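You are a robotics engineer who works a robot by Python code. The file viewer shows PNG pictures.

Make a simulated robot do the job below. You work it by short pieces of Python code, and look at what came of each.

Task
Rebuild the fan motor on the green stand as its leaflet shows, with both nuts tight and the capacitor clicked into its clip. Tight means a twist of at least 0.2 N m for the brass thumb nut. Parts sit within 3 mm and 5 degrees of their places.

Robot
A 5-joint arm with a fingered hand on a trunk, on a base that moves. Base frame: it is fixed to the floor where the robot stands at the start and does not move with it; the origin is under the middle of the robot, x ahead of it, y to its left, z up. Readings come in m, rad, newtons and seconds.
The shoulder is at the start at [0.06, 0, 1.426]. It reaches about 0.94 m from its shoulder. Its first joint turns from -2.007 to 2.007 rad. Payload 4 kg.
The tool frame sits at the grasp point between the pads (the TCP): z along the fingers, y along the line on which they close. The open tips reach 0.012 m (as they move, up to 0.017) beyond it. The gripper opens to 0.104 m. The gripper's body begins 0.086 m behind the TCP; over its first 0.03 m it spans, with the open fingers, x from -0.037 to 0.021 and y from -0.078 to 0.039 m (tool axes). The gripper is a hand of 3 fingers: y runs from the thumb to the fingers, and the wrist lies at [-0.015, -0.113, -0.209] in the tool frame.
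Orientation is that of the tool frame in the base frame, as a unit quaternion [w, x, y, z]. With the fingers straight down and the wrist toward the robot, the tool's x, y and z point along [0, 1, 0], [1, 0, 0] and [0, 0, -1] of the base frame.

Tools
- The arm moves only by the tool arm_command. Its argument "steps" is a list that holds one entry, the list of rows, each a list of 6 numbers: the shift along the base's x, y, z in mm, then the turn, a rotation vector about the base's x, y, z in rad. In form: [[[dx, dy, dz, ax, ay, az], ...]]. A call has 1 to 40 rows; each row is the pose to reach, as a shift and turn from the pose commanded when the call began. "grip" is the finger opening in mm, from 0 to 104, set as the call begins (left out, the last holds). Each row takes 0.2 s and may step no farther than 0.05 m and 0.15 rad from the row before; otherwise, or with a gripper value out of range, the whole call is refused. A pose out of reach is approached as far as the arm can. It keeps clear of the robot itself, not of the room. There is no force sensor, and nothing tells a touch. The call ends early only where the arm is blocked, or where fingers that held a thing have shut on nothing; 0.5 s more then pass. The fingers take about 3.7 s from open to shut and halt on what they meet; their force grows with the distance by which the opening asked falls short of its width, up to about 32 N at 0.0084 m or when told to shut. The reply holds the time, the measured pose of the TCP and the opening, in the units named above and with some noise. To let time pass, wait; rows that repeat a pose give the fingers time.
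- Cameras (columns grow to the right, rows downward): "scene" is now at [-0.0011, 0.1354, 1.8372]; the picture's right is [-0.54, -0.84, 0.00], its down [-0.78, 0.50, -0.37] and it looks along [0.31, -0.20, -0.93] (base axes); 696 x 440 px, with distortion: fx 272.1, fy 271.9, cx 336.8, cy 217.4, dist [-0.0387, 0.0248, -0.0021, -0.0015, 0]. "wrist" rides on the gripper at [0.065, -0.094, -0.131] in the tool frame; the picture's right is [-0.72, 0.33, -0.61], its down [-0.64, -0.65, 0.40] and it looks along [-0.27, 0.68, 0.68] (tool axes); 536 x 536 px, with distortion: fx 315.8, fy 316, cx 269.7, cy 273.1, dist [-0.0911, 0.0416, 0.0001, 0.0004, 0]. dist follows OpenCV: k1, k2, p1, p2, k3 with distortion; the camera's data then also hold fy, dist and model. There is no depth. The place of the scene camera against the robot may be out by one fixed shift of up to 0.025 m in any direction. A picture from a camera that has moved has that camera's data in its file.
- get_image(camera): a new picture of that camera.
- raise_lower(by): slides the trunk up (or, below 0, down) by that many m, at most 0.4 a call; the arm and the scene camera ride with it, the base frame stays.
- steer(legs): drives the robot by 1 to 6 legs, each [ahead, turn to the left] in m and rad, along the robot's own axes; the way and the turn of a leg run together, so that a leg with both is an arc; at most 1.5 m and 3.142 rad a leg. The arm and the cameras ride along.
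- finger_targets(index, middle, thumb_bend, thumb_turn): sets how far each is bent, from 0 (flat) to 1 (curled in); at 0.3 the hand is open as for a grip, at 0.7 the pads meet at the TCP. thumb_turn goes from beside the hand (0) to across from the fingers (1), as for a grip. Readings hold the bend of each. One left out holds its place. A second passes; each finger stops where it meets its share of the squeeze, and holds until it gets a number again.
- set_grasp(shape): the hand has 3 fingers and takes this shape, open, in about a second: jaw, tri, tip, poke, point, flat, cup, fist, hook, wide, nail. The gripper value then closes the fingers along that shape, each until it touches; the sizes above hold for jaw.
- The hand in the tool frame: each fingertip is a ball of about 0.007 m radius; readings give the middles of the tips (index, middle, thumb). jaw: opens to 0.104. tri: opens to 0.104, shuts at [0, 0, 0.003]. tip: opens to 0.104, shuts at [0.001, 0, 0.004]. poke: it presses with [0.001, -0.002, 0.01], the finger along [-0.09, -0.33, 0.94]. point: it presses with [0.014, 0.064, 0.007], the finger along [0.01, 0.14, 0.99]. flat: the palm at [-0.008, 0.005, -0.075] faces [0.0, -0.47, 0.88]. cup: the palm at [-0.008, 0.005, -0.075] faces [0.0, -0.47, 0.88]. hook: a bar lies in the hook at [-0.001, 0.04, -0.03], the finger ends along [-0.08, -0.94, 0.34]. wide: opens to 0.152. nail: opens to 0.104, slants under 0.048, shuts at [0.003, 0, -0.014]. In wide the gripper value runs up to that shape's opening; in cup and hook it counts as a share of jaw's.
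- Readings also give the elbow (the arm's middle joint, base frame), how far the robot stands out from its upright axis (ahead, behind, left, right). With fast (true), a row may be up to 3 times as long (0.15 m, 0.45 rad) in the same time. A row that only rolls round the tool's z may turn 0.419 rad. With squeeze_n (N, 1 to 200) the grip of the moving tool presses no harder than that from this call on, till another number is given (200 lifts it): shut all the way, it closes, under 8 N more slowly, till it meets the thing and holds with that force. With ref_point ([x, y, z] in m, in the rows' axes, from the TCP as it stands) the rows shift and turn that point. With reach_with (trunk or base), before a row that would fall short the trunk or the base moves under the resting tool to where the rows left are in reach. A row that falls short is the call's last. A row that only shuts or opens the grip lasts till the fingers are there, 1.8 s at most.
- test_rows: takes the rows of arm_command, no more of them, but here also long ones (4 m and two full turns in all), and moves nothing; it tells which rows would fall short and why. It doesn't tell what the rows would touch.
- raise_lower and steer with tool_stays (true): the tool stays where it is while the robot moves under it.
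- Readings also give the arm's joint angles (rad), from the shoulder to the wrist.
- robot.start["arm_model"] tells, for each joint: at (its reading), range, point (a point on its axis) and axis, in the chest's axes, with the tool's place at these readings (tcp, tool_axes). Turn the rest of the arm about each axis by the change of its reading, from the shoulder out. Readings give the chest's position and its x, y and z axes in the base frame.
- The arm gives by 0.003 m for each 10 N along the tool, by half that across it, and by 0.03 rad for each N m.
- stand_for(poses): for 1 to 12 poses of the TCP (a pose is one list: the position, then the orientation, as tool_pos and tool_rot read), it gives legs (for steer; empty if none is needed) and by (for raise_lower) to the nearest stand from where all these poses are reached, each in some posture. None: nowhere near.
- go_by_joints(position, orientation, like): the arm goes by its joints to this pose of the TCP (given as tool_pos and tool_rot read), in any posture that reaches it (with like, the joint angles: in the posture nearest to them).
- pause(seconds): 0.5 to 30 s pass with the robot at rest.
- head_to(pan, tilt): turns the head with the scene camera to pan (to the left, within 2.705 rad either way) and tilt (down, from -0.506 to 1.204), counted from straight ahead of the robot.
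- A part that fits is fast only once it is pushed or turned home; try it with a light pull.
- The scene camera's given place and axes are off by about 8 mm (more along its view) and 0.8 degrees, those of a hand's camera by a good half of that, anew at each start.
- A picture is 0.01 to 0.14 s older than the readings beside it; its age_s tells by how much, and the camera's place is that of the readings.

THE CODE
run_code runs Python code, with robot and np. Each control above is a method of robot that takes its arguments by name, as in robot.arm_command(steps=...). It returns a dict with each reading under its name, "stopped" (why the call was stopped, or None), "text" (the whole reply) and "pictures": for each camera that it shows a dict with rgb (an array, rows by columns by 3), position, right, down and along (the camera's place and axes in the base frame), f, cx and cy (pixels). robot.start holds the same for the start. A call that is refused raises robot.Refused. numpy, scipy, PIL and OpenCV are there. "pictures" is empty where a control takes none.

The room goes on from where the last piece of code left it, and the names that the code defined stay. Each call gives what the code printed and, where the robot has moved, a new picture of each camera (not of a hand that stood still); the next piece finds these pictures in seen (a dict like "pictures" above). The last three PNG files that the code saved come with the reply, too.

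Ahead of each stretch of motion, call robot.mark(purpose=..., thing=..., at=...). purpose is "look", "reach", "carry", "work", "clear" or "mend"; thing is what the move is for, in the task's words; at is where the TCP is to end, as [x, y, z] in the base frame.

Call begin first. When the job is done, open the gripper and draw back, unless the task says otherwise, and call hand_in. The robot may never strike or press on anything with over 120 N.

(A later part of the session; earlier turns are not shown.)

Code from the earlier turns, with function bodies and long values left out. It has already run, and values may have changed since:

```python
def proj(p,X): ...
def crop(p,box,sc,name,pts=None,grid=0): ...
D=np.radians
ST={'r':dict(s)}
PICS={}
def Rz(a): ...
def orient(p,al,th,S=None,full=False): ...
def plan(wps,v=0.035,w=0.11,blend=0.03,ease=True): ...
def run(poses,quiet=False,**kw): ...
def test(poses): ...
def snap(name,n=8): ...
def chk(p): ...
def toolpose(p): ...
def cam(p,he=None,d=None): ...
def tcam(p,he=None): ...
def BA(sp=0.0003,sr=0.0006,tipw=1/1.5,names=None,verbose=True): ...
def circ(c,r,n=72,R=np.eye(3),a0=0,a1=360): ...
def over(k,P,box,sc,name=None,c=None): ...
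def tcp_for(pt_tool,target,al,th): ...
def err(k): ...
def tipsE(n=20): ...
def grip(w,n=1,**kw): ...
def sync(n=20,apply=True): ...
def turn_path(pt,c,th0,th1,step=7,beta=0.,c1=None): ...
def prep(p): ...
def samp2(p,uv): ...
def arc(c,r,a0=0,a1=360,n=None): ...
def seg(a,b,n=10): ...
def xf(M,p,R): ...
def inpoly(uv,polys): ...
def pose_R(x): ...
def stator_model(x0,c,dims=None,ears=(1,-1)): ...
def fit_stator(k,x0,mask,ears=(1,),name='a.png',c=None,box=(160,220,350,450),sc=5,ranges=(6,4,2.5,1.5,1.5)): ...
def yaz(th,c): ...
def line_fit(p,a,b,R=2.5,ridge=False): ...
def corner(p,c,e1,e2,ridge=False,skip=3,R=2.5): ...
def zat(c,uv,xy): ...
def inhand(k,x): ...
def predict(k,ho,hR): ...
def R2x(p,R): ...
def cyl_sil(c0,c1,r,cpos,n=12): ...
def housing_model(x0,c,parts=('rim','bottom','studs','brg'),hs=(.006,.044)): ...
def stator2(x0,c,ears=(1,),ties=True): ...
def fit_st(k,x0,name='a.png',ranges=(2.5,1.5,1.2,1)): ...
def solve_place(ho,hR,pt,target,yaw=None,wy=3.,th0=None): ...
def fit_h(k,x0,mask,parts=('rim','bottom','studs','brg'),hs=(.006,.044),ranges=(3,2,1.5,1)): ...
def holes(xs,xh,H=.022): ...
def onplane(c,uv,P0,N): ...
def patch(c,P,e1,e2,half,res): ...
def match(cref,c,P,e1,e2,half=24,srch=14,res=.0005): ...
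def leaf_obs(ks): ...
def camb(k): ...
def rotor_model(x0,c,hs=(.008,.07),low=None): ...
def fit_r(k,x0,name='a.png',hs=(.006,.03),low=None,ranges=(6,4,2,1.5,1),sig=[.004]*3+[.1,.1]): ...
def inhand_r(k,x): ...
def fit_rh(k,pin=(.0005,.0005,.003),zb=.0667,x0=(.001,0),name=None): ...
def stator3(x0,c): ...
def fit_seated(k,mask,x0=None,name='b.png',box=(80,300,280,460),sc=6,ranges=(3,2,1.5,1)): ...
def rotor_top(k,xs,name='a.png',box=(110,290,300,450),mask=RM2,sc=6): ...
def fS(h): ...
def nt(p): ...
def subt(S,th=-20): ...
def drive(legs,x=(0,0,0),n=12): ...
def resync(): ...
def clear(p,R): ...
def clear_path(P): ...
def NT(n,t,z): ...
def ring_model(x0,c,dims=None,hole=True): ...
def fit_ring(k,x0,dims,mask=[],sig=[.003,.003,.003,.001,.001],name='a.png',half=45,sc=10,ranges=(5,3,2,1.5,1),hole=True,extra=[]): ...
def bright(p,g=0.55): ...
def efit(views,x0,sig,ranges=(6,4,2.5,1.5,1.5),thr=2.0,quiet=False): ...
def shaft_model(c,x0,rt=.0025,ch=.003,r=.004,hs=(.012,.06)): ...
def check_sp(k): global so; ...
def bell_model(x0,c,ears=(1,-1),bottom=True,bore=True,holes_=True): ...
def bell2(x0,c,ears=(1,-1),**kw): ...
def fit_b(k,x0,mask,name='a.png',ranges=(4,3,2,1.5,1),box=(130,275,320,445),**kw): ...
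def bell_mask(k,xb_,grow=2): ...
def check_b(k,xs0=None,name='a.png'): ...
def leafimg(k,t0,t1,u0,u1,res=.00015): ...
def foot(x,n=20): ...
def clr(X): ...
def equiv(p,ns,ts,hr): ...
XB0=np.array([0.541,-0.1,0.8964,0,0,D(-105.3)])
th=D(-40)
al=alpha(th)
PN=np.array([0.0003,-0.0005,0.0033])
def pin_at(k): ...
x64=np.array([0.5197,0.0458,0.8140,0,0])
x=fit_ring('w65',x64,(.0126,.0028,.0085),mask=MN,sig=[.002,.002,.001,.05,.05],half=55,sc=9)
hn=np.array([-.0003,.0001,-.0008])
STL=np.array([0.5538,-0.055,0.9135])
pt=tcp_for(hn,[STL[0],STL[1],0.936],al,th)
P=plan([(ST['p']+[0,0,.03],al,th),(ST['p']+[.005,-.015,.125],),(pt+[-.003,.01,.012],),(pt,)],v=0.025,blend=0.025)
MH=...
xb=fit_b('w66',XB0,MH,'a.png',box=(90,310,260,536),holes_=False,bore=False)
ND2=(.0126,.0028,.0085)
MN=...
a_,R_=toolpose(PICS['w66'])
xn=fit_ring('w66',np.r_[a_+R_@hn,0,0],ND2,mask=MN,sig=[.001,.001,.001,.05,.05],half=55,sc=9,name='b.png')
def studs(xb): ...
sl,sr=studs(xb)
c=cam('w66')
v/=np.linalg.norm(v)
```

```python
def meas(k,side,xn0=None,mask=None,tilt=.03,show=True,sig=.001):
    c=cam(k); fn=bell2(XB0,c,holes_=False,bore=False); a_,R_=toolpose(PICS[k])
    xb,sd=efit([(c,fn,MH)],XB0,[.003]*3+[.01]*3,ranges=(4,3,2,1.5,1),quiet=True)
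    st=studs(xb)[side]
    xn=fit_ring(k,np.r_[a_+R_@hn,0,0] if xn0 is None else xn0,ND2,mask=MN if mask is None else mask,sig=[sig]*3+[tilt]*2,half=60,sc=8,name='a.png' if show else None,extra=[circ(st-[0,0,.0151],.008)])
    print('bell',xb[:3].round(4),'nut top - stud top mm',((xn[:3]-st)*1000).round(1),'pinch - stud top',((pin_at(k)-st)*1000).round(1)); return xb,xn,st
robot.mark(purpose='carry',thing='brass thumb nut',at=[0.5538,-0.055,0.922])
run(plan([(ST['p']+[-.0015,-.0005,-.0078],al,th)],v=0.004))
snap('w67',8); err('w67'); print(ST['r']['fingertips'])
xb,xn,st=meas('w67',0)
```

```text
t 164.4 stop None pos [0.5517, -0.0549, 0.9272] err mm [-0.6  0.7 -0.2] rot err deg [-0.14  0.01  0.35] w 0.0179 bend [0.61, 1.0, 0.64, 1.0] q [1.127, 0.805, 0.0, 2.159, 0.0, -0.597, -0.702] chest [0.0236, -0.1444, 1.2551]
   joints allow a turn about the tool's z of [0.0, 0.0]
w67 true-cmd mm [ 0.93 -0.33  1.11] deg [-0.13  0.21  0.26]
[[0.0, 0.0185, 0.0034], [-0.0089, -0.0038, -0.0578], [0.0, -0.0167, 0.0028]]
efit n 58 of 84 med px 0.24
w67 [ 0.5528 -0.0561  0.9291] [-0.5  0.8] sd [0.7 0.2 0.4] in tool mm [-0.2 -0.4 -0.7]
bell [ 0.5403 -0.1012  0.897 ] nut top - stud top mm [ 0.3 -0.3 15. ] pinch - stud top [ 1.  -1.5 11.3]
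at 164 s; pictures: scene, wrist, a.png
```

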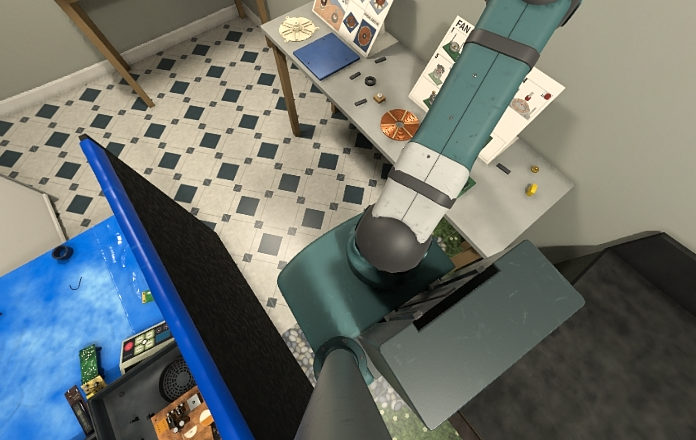

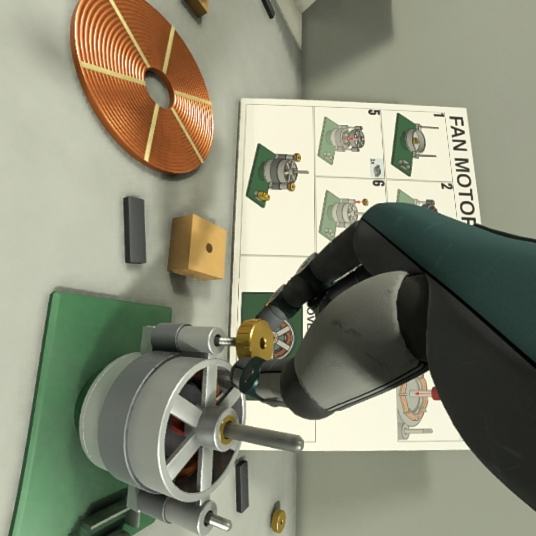

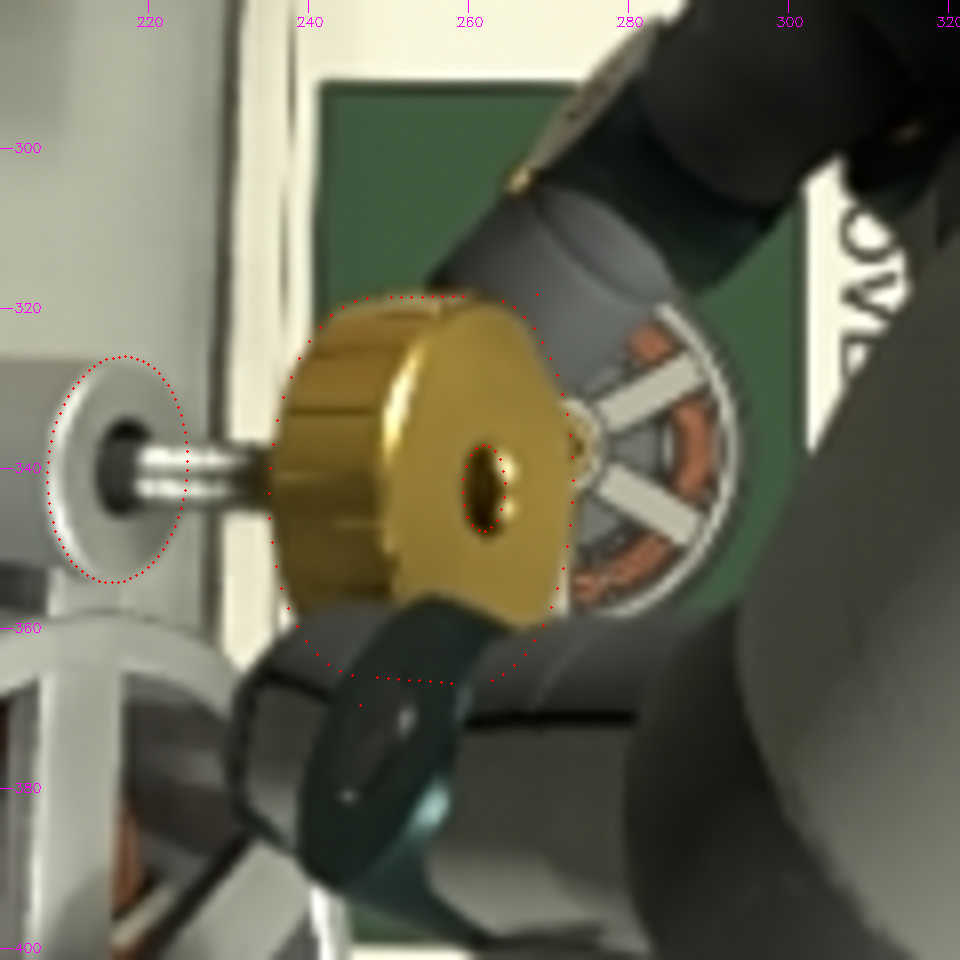

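```python
run(plan([(ST['p']+[-.0001,.0002,-.006],al,th)],v=0.002))
snap('w68',8); err('w68'); print(ST['r']['fingertips'])
xb,xn,st=meas('w68',0,tilt=.06)
```

```text
t 165.7 stop None pos [0.5524, -0.0561, 0.9219] err mm [ 0.2 -0.7  0.5] rot err deg [-0.22  0.05  0.2 ] w 0.0182 bend [0.62, 1.0, 0.64, 1.0] q [1.129, 0.819, 0.0, 2.154, 0.0, -0.606, -0.703] chest [0.0231, -0.1446, 1.2552]
   joints allow a turn about the tool's z of [0.0, 0.0]
w68 true-cmd mm [-0.63 -0.98  2.06] deg [-0.13  0.19  0.1 ]
[[0.0004, 0.0165, 0.0039], [-0.0089, -0.0038, -0.0578], [0.0, -0.0167, 0.0028]]
efit n 54 of 84 med px 0.2
w68 [ 0.5512 -0.057   0.9251] [2.  0.9] sd [0.7 0.2 0.4] in tool mm [-1.  -0.6 -1.4]
bell [ 0.5392 -0.1013  0.8962] nut top - stud top mm [-0.2 -1.  11.8] pinch - stud top [ 0.4 -1.8  7. ]
at 166 s; pictures: scene, wrist, a.png
```

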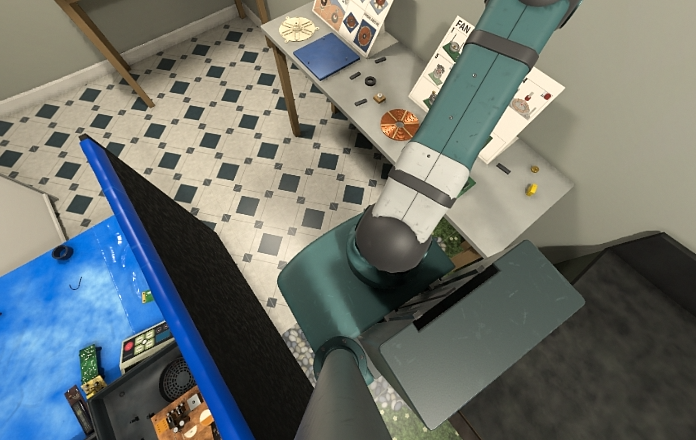

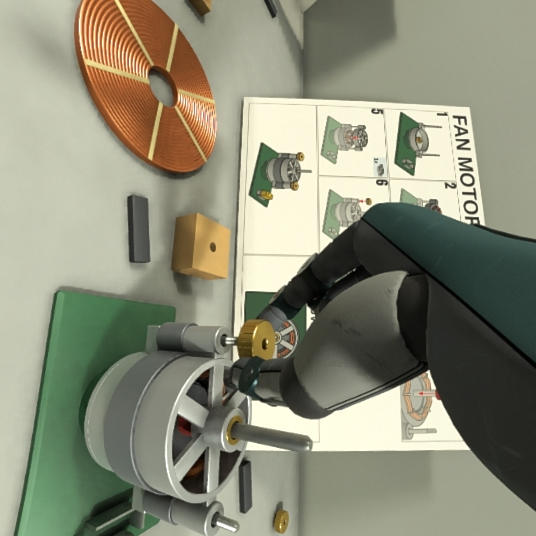

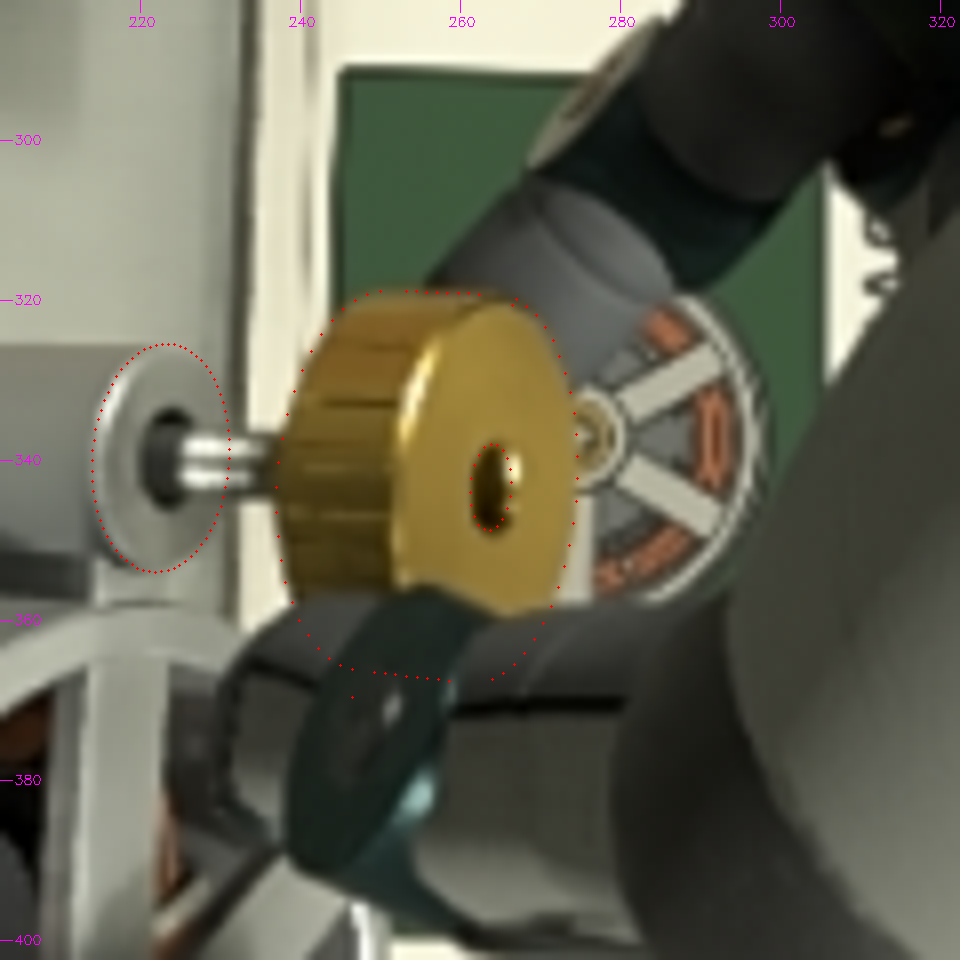

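```python
robot.mark(purpose='work',thing='brass thumb nut',at=[0.5538,-0.055,0.92])
c0=ST['p']+[.0003,.0006,0]
P=[]
for i,(rr,a) in enumerate([(.8,30),(1.2,-20),(1.2,-75),(1.2,-135),(1.2,-195),(1.1,-250),(.6,-310),(0,0)]):
    p=c0+rr/1000*np.array([np.cos(D(a)),np.sin(D(a)),0])-[0,0,.0005*(i+1)/8]; P.append((p,orient(p,al,th)))
run(P)
snap('w69',8); err('w69'); print(ST['r']['fingertips'])
xb,xn,st=meas('w69',0,tilt=.06)
```

```text
t 167.7 stop None pos [0.5533, -0.0542, 0.9218] err mm [0.8 0.6 0.9] rot err deg [-0.19  0.16  0.23] w 0.0176 bend [0.61, 1.0, 0.64, 1.0] q [1.126, 0.822, 0.0, 2.152, 0.0, -0.606, -0.702] chest [0.0236, -0.1445, 1.2551]
   joints allow a turn about the tool's z of [0.0, 0.0]
w69 true-cmd mm [0.71 1.55 0.83] deg [-0.11  0.32  0.23]
[[-0.0002, 0.0182, 0.0044], [-0.0089, -0.0038, -0.0578], [0.0, -0.0167, 0.0028]]
efit n 58 of 84 med px 0.28
w69 [ 0.5529 -0.0532  0.9222] [-4.7 -2.4] sd [0.6 0.2 0.4] in tool mm [-0.  -0.2 -0.6]
bell [ 0.5406 -0.0997  0.896 ] nut top - stud top mm [0.2 1.1 9.1] pinch - stud top [ 0.8 -0.3  5.5]
at 168 s; pictures: scene, wrist, a.png
```

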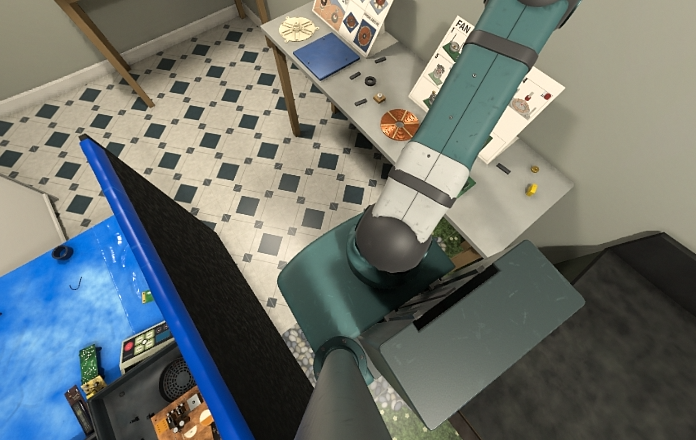

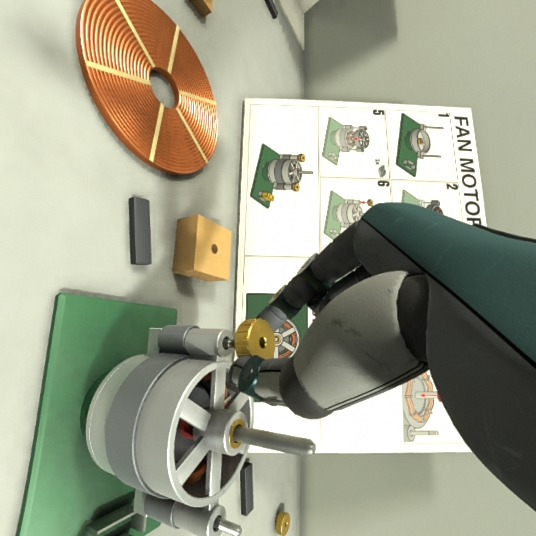

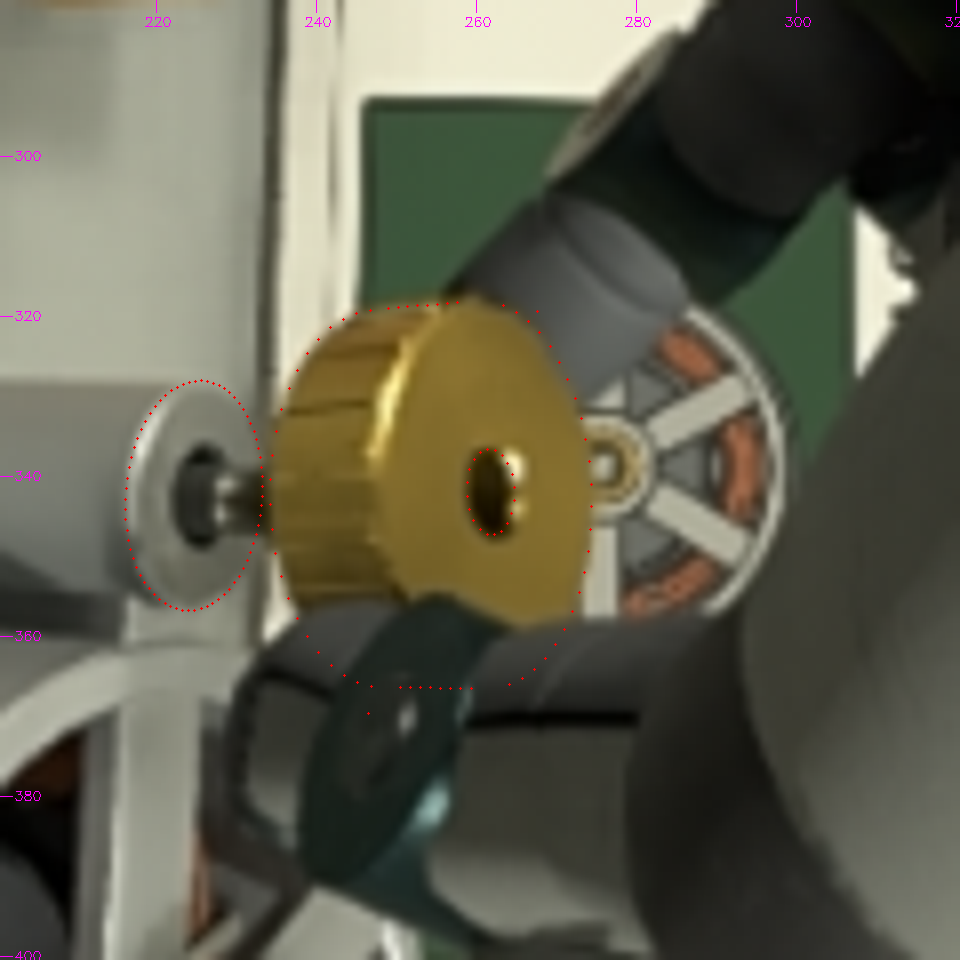

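```python
run(plan([(ST['p']+[.0003,-.0008,-.0008],al,th),(ST['p']+[.0003,-.0008,-.0042],)],v=0.0015,blend=.001))
snap('w70',8); err('w70'); print(ST['r']['fingertips'])
xb,xn,st=meas('w70',0,tilt=.06)
```

```text
t 168.8 stop None pos [0.5539, -0.0574, 0.9173] err mm [ 1.1 -1.8  0.6] rot err deg [-0.17  0.15  0.22] w 0.0176 bend [0.61, 1.0, 0.64, 1.0] q [1.129, 0.836, 0.0, 2.145, 0.0, -0.614, -0.703] chest [0.0235, -0.1444, 1.2551]
   joints allow a turn about the tool's z of [0.0, 0.0]
w70 true-cmd mm [ 0.36 -1.76  0.28] deg [-0.25  0.3   0.21]
[[-0.0002, 0.0182, 0.0044], [-0.0089, -0.0038, -0.0578], [0.0, -0.0167, 0.0028]]
efit n 50 of 84 med px 0.29
w70 [ 0.5532 -0.0574  0.9182] [-1.3 -3.7] sd [0.7 0.2 0.4] in tool mm [-0.6  0.  -1.1]
bell [ 0.5386 -0.0995  0.8978] nut top - stud top mm [ 3.8 -3.6  3.3] pinch - stud top [ 4.1 -4.9 -1. ]
at 169 s; pictures: scene, wrist, a.png
```

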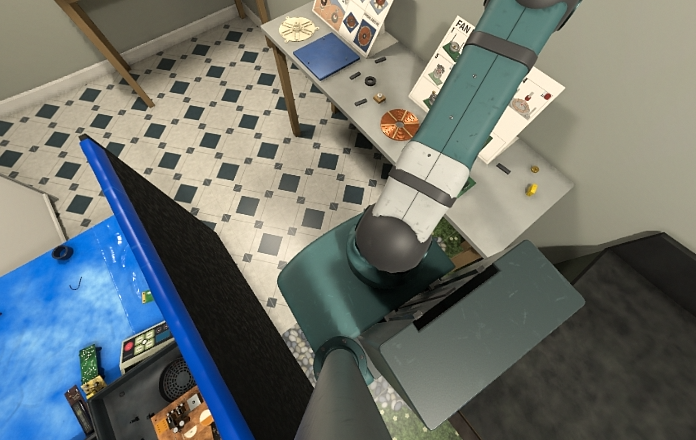

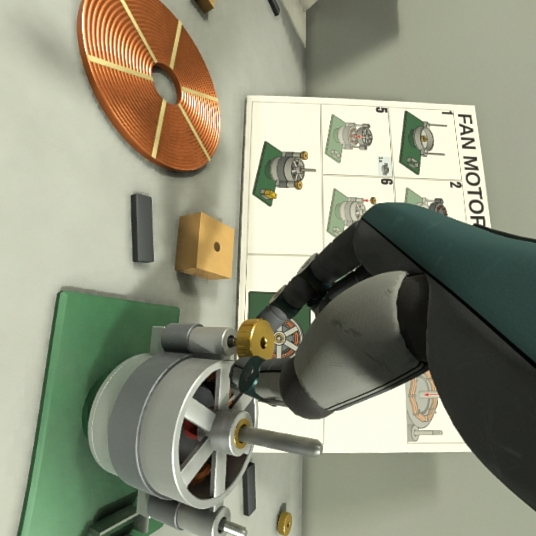

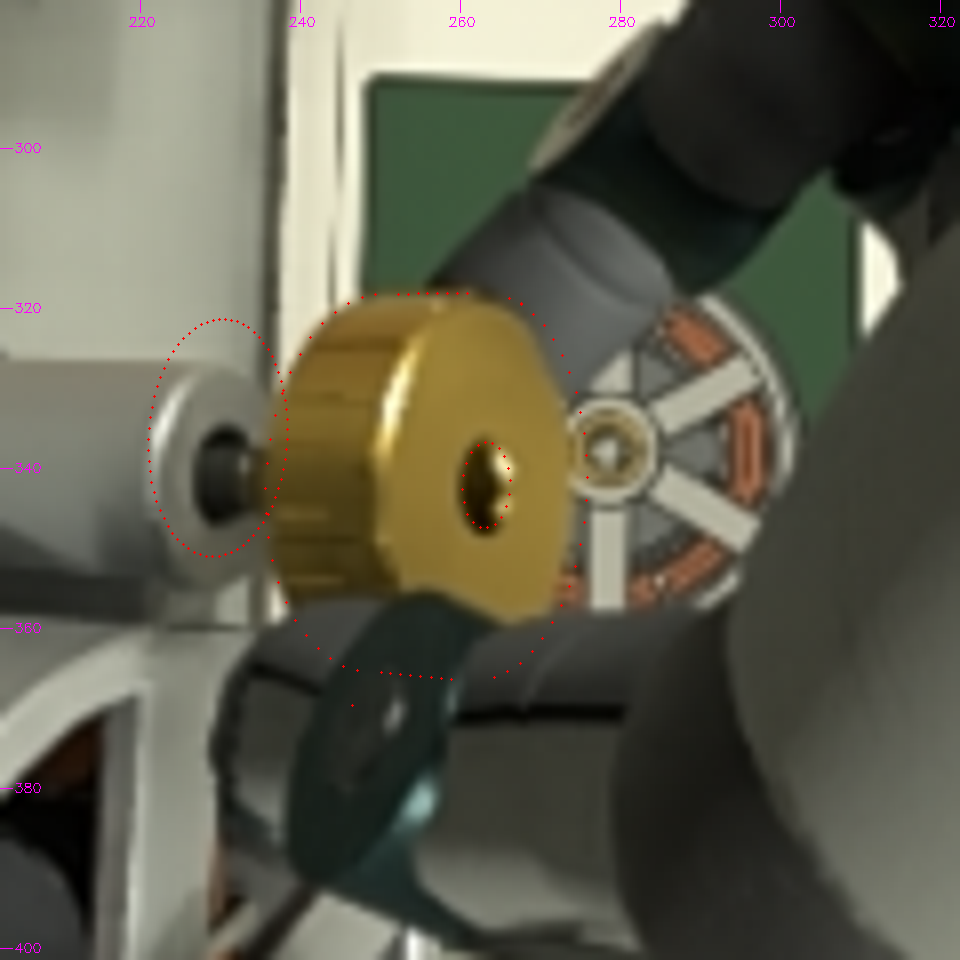

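```python
def escore(c,fn,x,mk):
    M=fn(x,c); uv=proj(c,M[:,:3]); t=proj(c,M[:,:3]+1e-4*M[:,3:])-uv; t/=np.linalg.norm(t,axis=1)[:,None]; nn=np.stack([-t[:,1],t[:,0]],1)
    g=np.linalg.norm(samp2(c,(uv+.7*nn)[:,None])-samp2(c,(uv-.7*nn)[:,None]),axis=2)[:,0]; return np.minimum(g,60)[~inpoly(uv,mk)].mean()
def bell_in(k,mask=None):
    c=cam(k); fn=bell2(XB0,c,holes_=False,bore=False); mk=MH if mask is None else mask
    G=[(escore(c,fn,np.r_[XB0[:3]+i*c['right']+j*c['down'],XB0[3:]],mk),i,j) for i in np.arange(-.004,.0041,.0005) for j in np.arange(-.004,.0041,.0005)]
    _,i,j=max(G); x=np.r_[XB0[:3]+i*c['right']+j*c['down'],XB0[3:]]
    xb,sd=efit([(c,fn,mk)],x,[.003]*3+[.006]*3,ranges=(2.5,2,1.5,1),quiet=True); return xb,escore(c,fn,xb,mk)
def brassy(c):
    c=dict(c); f=c['rgb']; y=np.clip((np.minimum(f[...,0],f[...,1]*1.25)-f[...,2])/(f[...,0]+20),0,.45)*400; c['rgb']=np.stack([y,y,f.mean(2)*.4],2); return c
def meas(k,side,xn0=None,mask=None,tilt=.03,show=True,sig=.001,mh=None,name='a.png',ranges=(3,2,1.5,1)):
    c=cam(k); a_,R_=toolpose(PICS[k]); xb,sc=bell_in(k,mh); st=studs(xb)[side]
    x0=np.r_[a_+R_@hn,0,0] if xn0 is None else np.r_[st+[0,0,xn0],0,0]
    fn=ring_model(x0,c,ND2,True); xn,sd=efit([(brassy(c),fn,MN if mask is None else mask)],x0,([sig]*3 if np.isscalar(sig) else list(sig))+[tilt]*2,ranges=ranges,quiet=True); u,v=proj(c,xn[:3])[0]
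    if show: over(k,[fn(xn,c)[:,:3],circ(st-[0,0,.0151],.008)],(u-60,v-50,u+45,v+55),8,name)
    print(k,'bell',xb[:3].round(4),round(sc),'| nut top - stud top mm',((xn[:3]-st)*1000).round(1),'tilt',np.degrees(xn[3:]).round(1),'in tool',(R_.T@(xn[:3]-a_)*1000).round(1),'| pinch - stud top',((pin_at(k)-st)*1000).round(1)); return xb,xn,st
for k in ('w66','w67','w68','w69','w70'): xb,xn,st=meas(k,0,tilt=.06)
```

```text
w66 bell [ 0.5412 -0.1024  0.8967] 44 | nut top - stud top mm [ 0.9  1.3 22.5] tilt [-1.2 -1.2] in tool [ 0.5 -0.7 -1.4] | pinch - stud top [ 2.4 -0.5 18.5]
w67 bell [ 0.5404 -0.1012  0.897 ] 45 | nut top - stud top mm [ 0.6  0.2 15.1] tilt [ 2.8 -2.8] in tool [-0.   0.1 -0.9] | pinch - stud top [ 1.  -1.5 11.3]
w68 bell [ 0.5392 -0.1013  0.8962] 44 | nut top - stud top mm [-0.2 -0.5 12. ] tilt [ 3.9 -0.6] in tool [-0.8 -0.3 -1.8] | pinch - stud top [ 0.4 -1.7  7. ]
w69 bell [ 0.5406 -0.0997  0.896 ] 45 | nut top - stud top mm [-0.   1.2  9.2] tilt [-2.8 -4.2] in tool [ 0.1 -0.3 -0.8] | pinch - stud top [ 0.7 -0.3  5.5]
w70 bell [ 0.5395 -0.1026  0.8954] 45 | nut top - stud top mm [ 1.2 -0.2  5.3] tilt [-0.2 -1.6] in tool [-0.4 -0.1 -0.8] | pinch - stud top [ 1.6 -1.4  1.3]
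at 169 s; pictures: a.png
```

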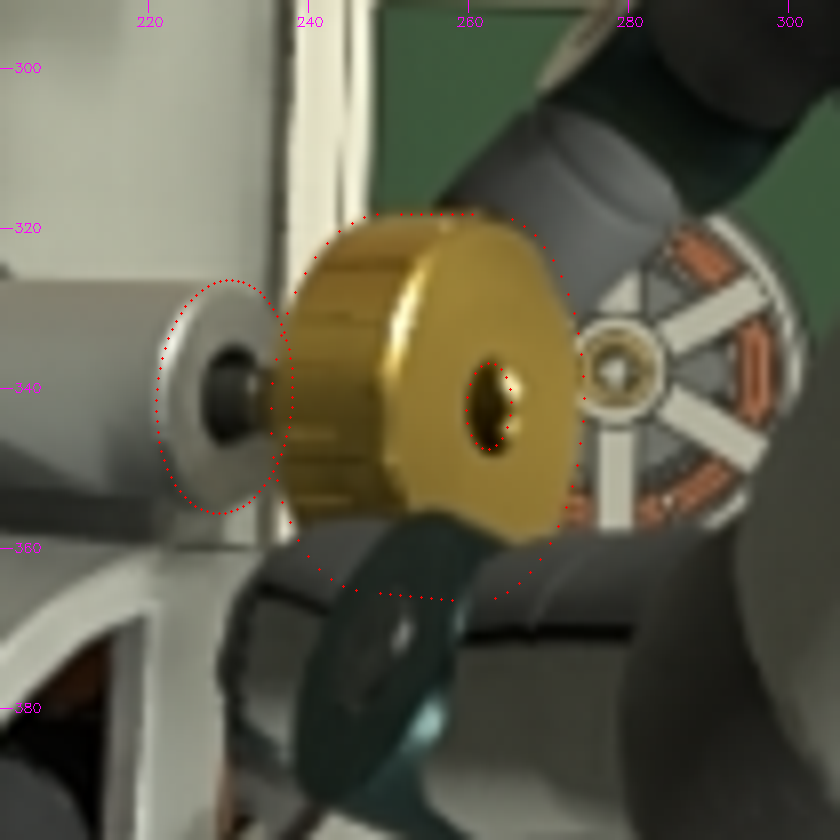

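```python
run(plan([(ST['p']+[-.0007,.0003,-.0055],al,th)],v=0.002))
snap('w71',8); err('w71'); print(ST['r']['fingertips'])
xb,xn,st=meas('w71',0,tilt=.06)
```

```text
t 170.1 stop None pos [0.5529, -0.0547, 0.9117] err mm [0.8 0.6 0.5] rot err deg [-0.17 -0.1   0.23] w 0.0175 bend [0.61, 1.0, 0.64, 1.0] q [1.126, 0.852, 0.0, 2.14, 0.0, -0.628, -0.7] chest [0.0234, -0.1446, 1.2552]
   joints allow a turn about the tool's z of [0.0, 0.0]
w71 true-cmd mm [1.65 1.51 1.59] deg [-0.03  0.04  0.3 ]
[[0.0004, 0.0176, 0.0039], [-0.0089, -0.0038, -0.0578], [-0.0015, -0.0164, 0.003]]
w71 bell [ 0.5411 -0.0998  0.8968] 45 | nut top - stud top mm [0.6 1.1 0.7] tilt [-10.3  -2.4] in tool [-0.7  0.5 -1.7] | pinch - stud top [ 0.6 -0.6 -4.3]
at 170 s; pictures: scene, wrist, a.png
```

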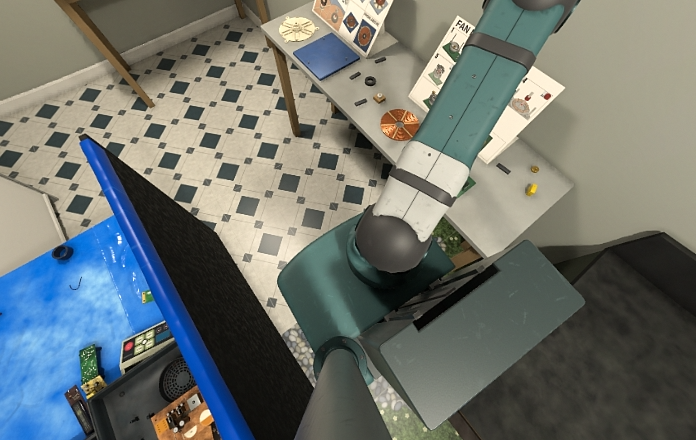

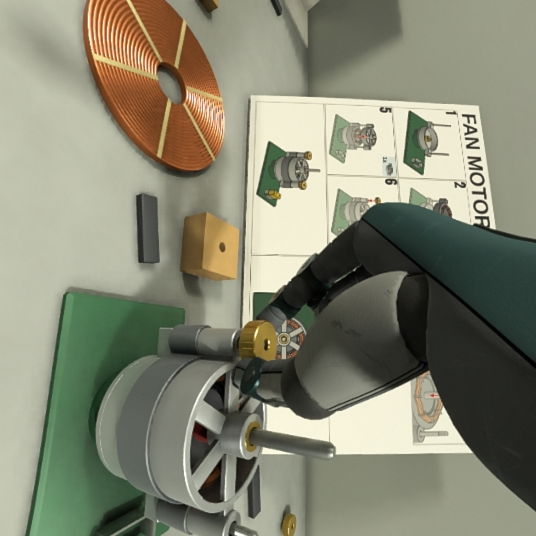

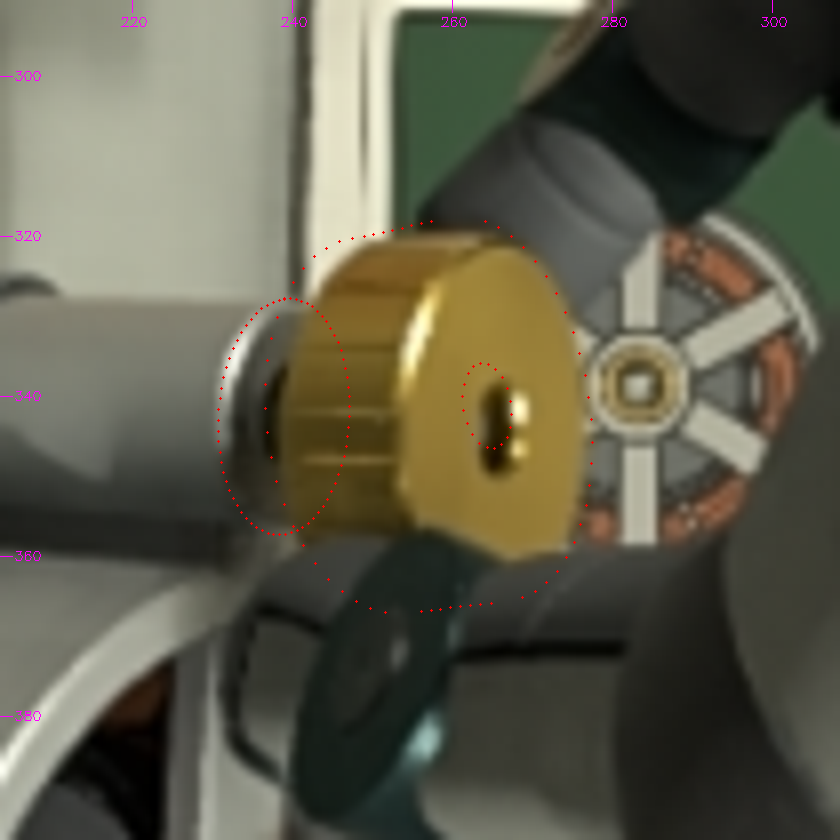

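```python
def nut_h(k,side,mask=None,mh=None,name='a.png',lo=-.006,hi=.006):
    c=cam(k); cb=brassy(c); xb,sc=bell_in(k,mh); st=studs(xb)[side]; mk=MN if mask is None else mask
    fn=ring_model(np.r_[st,0,0],c,ND2,True)
    h=max((escore(cb,fn,np.r_[st+[0,0,h],0,0],mk),h) for h in np.arange(lo,hi,.00025))[1]
    return meas(k,side,xn0=h,mask=mask,mh=mh,sig=[.0002,.0002,.002],tilt=.02,name=name,ranges=(2,1.5,1))
xb,xn,st=nut_h('w71',0)
```

```text
w71 bell [ 0.5411 -0.0998  0.8968] 45 | nut top - stud top mm [-0.1 -0.3  1.5] tilt [-1.1 -0.7] in tool [-1.7 -0.9 -2.2] | pinch - stud top [ 0.6 -0.6 -4.3]
at 170 s; pictures: a.png
```

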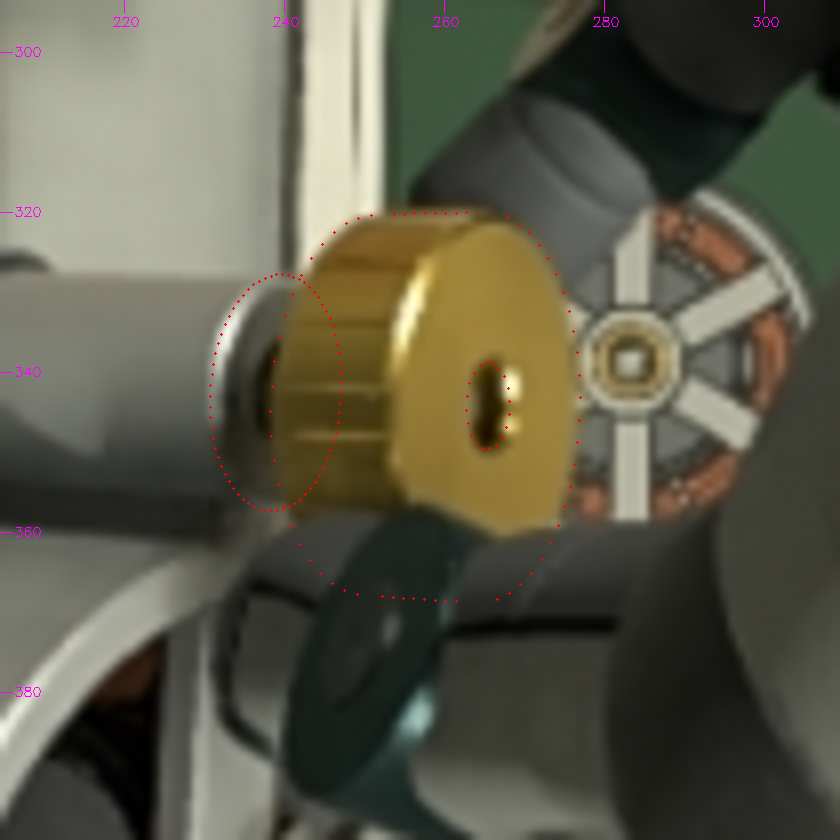

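```python
cL=ST['p']+ST['R']@PN+[-.0003,.0003,.0003]; print(cL)
P=turn_path(PN,cL,-40,24,step=6); test(P)
robot.mark(purpose='work',thing='brass thumb nut',at=[float(v) for v in P[-1][0]])
run(P)
snap('w72',8); err('w72'); print(ST['r']['fingertips'])
crop(cam('w72'),(170,260,330,420),6,'b.png',grid=20)
```

```text
[ 0.5521 -0.0563  0.9084]
every row is in reach
fingertips at the last pose, as now bent (base frame): [[0.569, -0.062, 0.908], [0.542, -0.079, 0.965], [0.536, -0.053, 0.908]] 11
t 172.8 stop None pos [0.5517, -0.0574, 0.9118] err mm [-0.5  0.2  0.3] rot err deg [ 0.05 -0.11  0.12] w 0.0178 bend [0.61, 1.0, 0.64, 1.0] q [1.21, 0.843, 0.0, 2.122, 0.0, -0.515, 0.417] chest [0.0239, -0.1445, 1.2551]
   joints allow a turn about the tool's z of [0.0, 0.0]
w72 true-cmd mm [1.15 0.07 1.18] deg [ 0.11 -0.05  0.25]
[[0.0002, 0.0181, 0.0034], [-0.0085, -0.0034, -0.0591], [0.0009, -0.0163, 0.0029]]
at 173 s; pictures: scene, wrist, b.png
```

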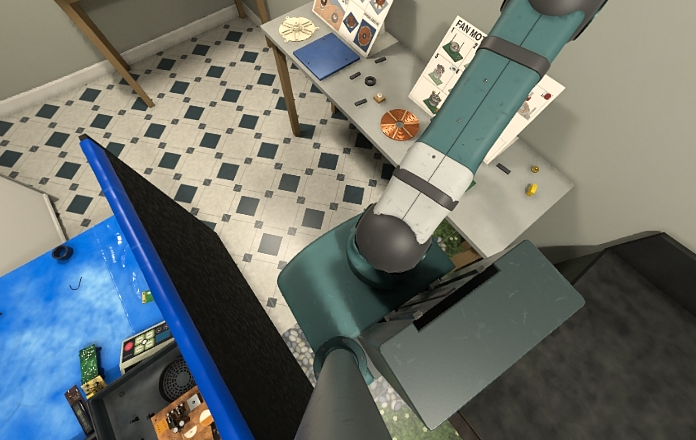

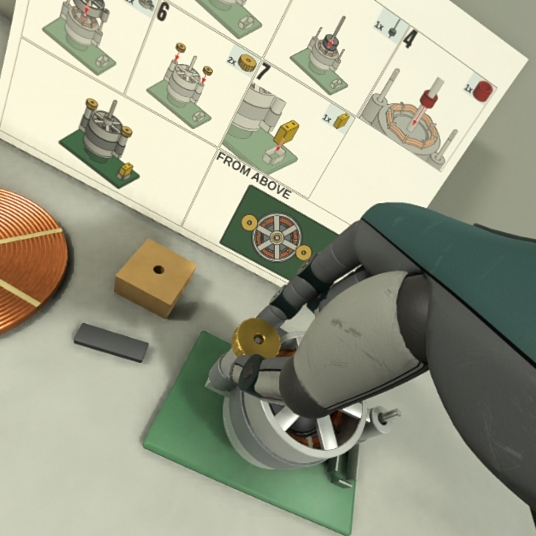

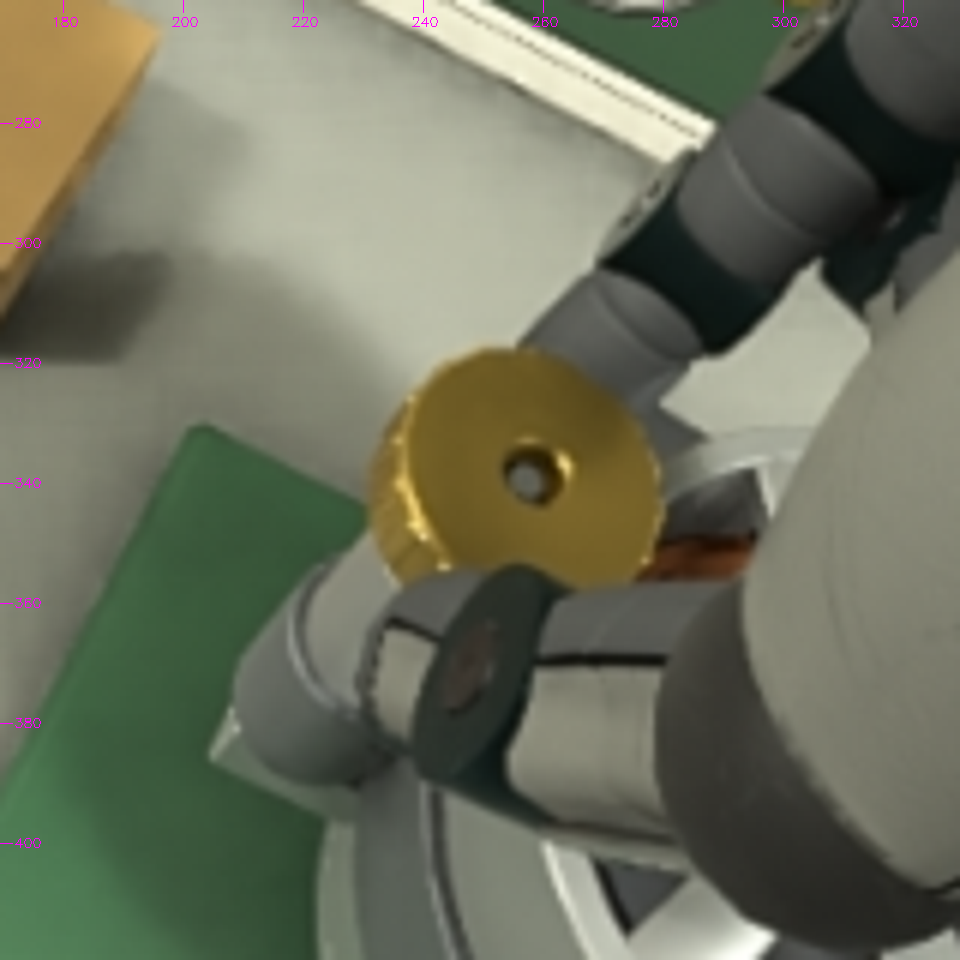

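```python
grip(31,squeeze_n=20)
cL2=cL+[0,0,.0008]
P=turn_path(PN,cL,24,-40,step=7.2,c1=cL2)
robot.mark(purpose='work',thing='brass thumb nut',at=[float(v) for v in P[-1][0]])
run(P)
snap('w73',8); err('w73'); print(ST['r']['fingertips'])
MN31=[np.array([[222,370],[240,366],[258,365],[267,368],[290,366],[290,410],[222,410]])]
xb,xn,st=nut_h('w73',0,mask=MN31)
```

```text
t 173.9 stop None pos [0.5512, -0.0577, 0.9118] err mm [-1.  -0.1  0.3] rot err deg [-0.13 -0.11  0.36] w 0.0302 bend [0.56, 0.94, 0.58, 1.0] q [1.21, 0.843, 0.0, 2.122, 0.0, -0.515, 0.415] chest [0.0235, -0.1445, 1.2551]
   joints allow a turn about the tool's z of [0.0, 0.0]
t 176.2 stop None pos [0.5512, -0.0551, 0.9123] err mm [-0.6 -0.1  0. ] rot err deg [-0.18  0.43  0.25] w 0.0295 bend [0.57, 0.93, 0.58, 1.0] q [1.127, 0.848, 0.0, 2.14, 0.0, -0.616, -0.702] chest [0.0235, -0.1445, 1.2551]
   joints allow a turn about the tool's z of [0.0, 0.0]
w73 true-cmd mm [0.16 0.2  2.19] deg [-0.11  0.61  0.27]
[[0.001, 0.0228, 0.0042], [-0.0089, -0.0046, -0.0473], [0.0002, -0.0242, 0.0032]]
w73 bell [ 0.5398 -0.1004  0.8979] 43 | nut top - stud top mm [-0.   0.   1.7] tilt [-0.5 -1.5] in tool [-1.2 -0.1 -2. ] | pinch - stud top [ 0.1 -1.1 -3.7]
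at 176 s; pictures: scene, wrist, a.png
```

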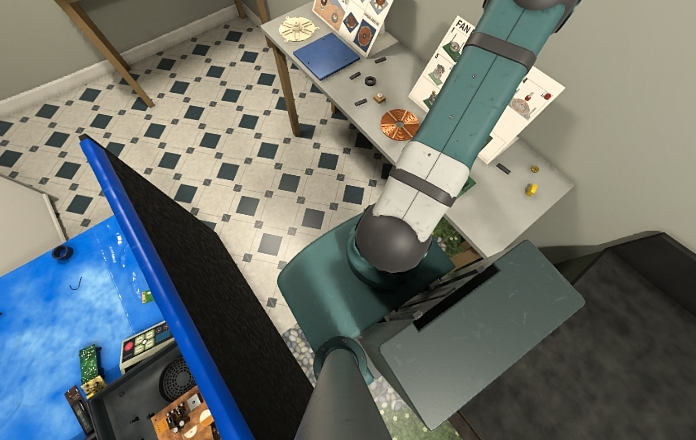

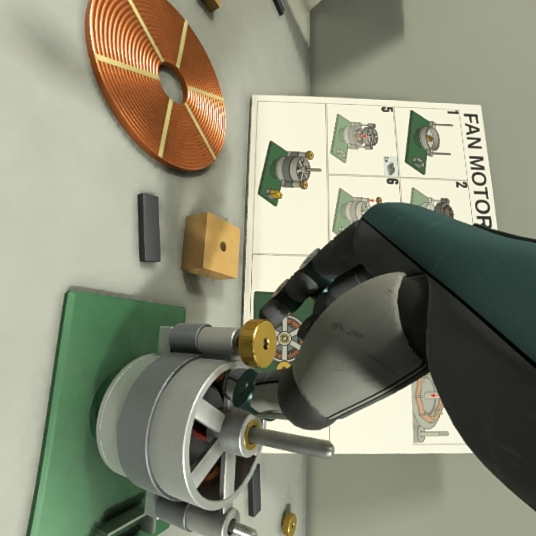

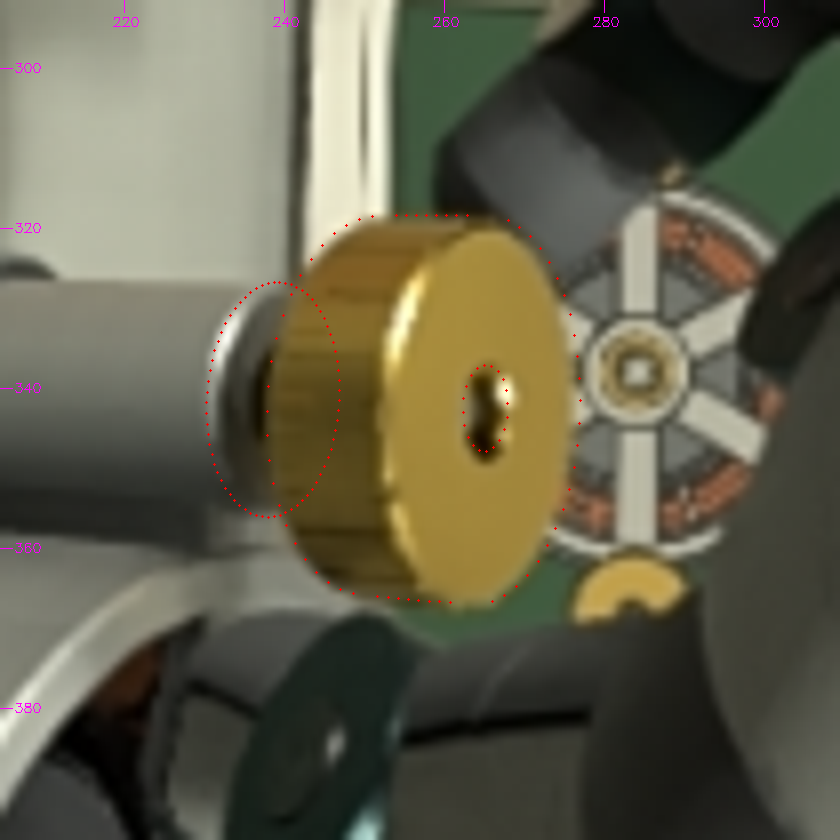

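```python
im=dict(cam('w73')); im['rgb']=255*(np.clip(im['rgb'],0,255)/255)**.5
tc=tcam('w73'); tips=np.array(PICS['w73']['r']['fingertips'])
def ball(cn,r,c):
    v=cn-c['position']; v/=np.linalg.norm(v); a=np.cross(v,[0,0,1.]); a/=np.linalg.norm(a); b=np.cross(v,a); t=np.linspace(0,2*np.pi,40)[:,None]; return cn+r*(a*np.cos(t)+b*np.sin(t))
crop(im,(205,225,365,435),5,'a.png',pts=proj(tc,np.vstack([ball(t,.007,tc) for t in tips])),grid=10)
im=dict(cam('w72')); im['rgb']=255*(np.clip(im['rgb'],0,255)/255)**.7; tips=np.array(PICS['w72']['r']['fingertips'])
crop(im,(205,225,365,435),5,'b.png',pts=proj(tc,np.vstack([ball(t,.007,tc) for t in tips])),grid=10)
```

```text
at 176 s; pictures: a.png, b.png
```

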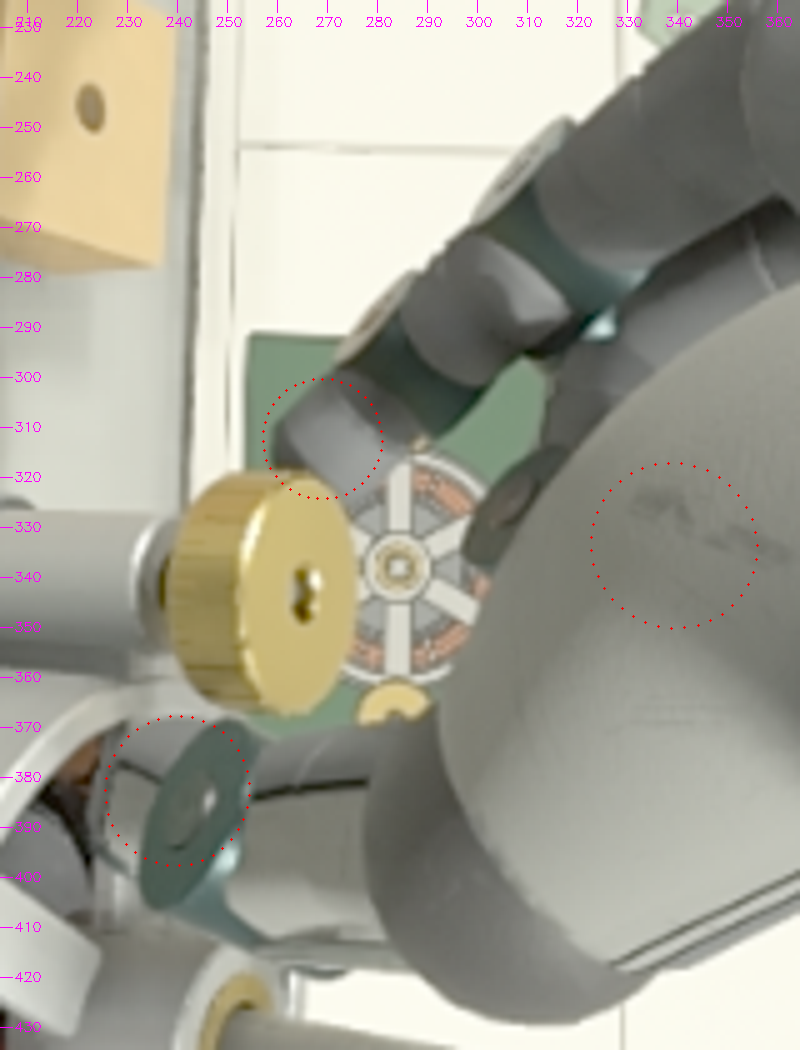

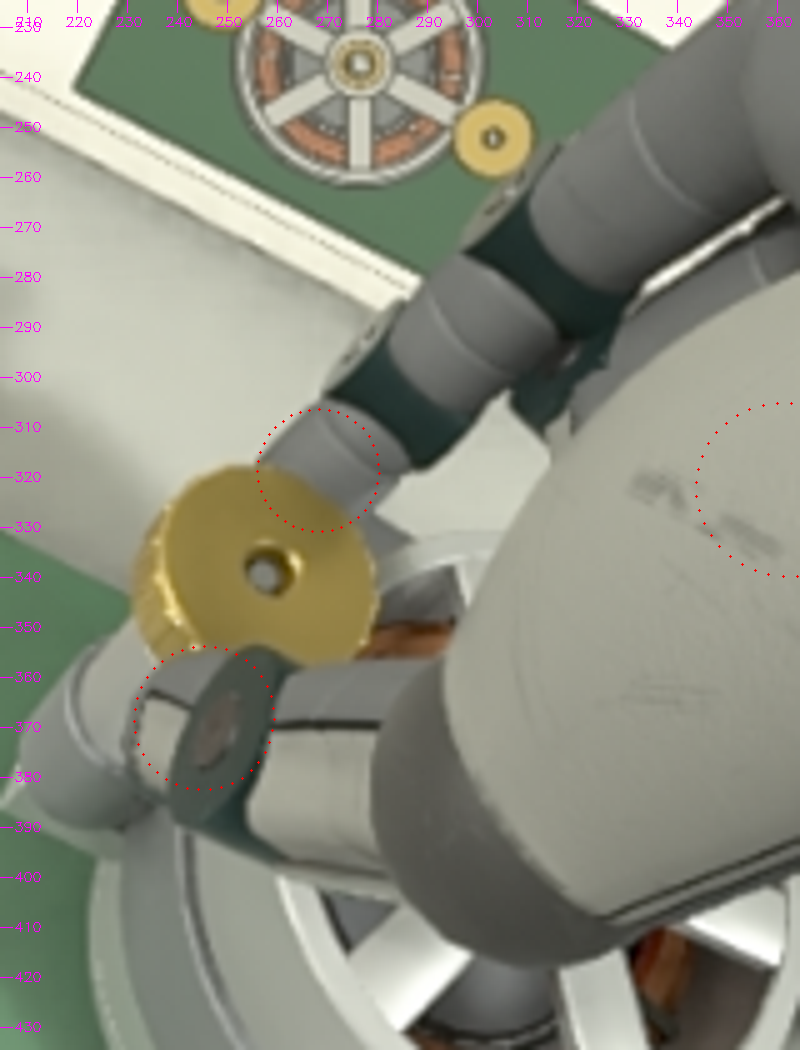

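```python
ex=np.array([1.,0,0])
for xo in (.008,.0095,.011): print('thumb IP',xo,(onplane(tc,(243.5,387),ex*xo,ex)*1000).round(1),(onplane(tc,(248.5,371),ex*xo,ex)*1000).round(1))
print('thumb MCP',(onplane(tc,(312,393),ex*0,ex)*1000).round(1))
for xo in (.009,.0105,.012): print('index DIP disc',xo,(onplane(tc,(279.5,288.5),ex*xo,ex)*1000).round(1),'PIP',(onplane(tc,(308.5,259),ex*(xo+.003),ex)*1000).round(1))
print('middle DIP disc',(onplane(tc,(307,325),ex*-.003,ex)*1000).round(1))
print(PICS['w73']['r']['fingertips'],PICS['w72']['r']['fingertips'])
```

```text
thumb IP 0.008 [  8.  -35.3 -17.4] [  8.  -27.1 -15.8]
thumb IP 0.0095 [  9.5 -36.8 -20.4] [  9.5 -28.8 -18.8]
thumb IP 0.011 [ 11.  -38.2 -23.3] [ 11.  -30.5 -21.8]
thumb MCP [  0.  -38.9 -50.6]
index DIP disc 0.009 [  9.   26.7 -12.3] PIP [ 12.   33.2 -35.9]
index DIP disc 0.0105 [ 10.5  23.5 -15.5] PIP [ 13.5  29.7 -38.5]
index DIP disc 0.012 [ 12.   20.4 -18.6] PIP [ 15.   26.2 -41.2]
middle DIP disc [ -3.    2.1 -31. ]
[[0.001, 0.0228, 0.0042], [-0.0089, -0.0046, -0.0473], [0.0002, -0.0242, 0.0032]] [[0.0002, 0.0181, 0.0034], [-0.0085, -0.0034, -0.0591], [0.0009, -0.0163, 0.0029]]
at 176 s; pictures: none, as the robot has not moved
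```

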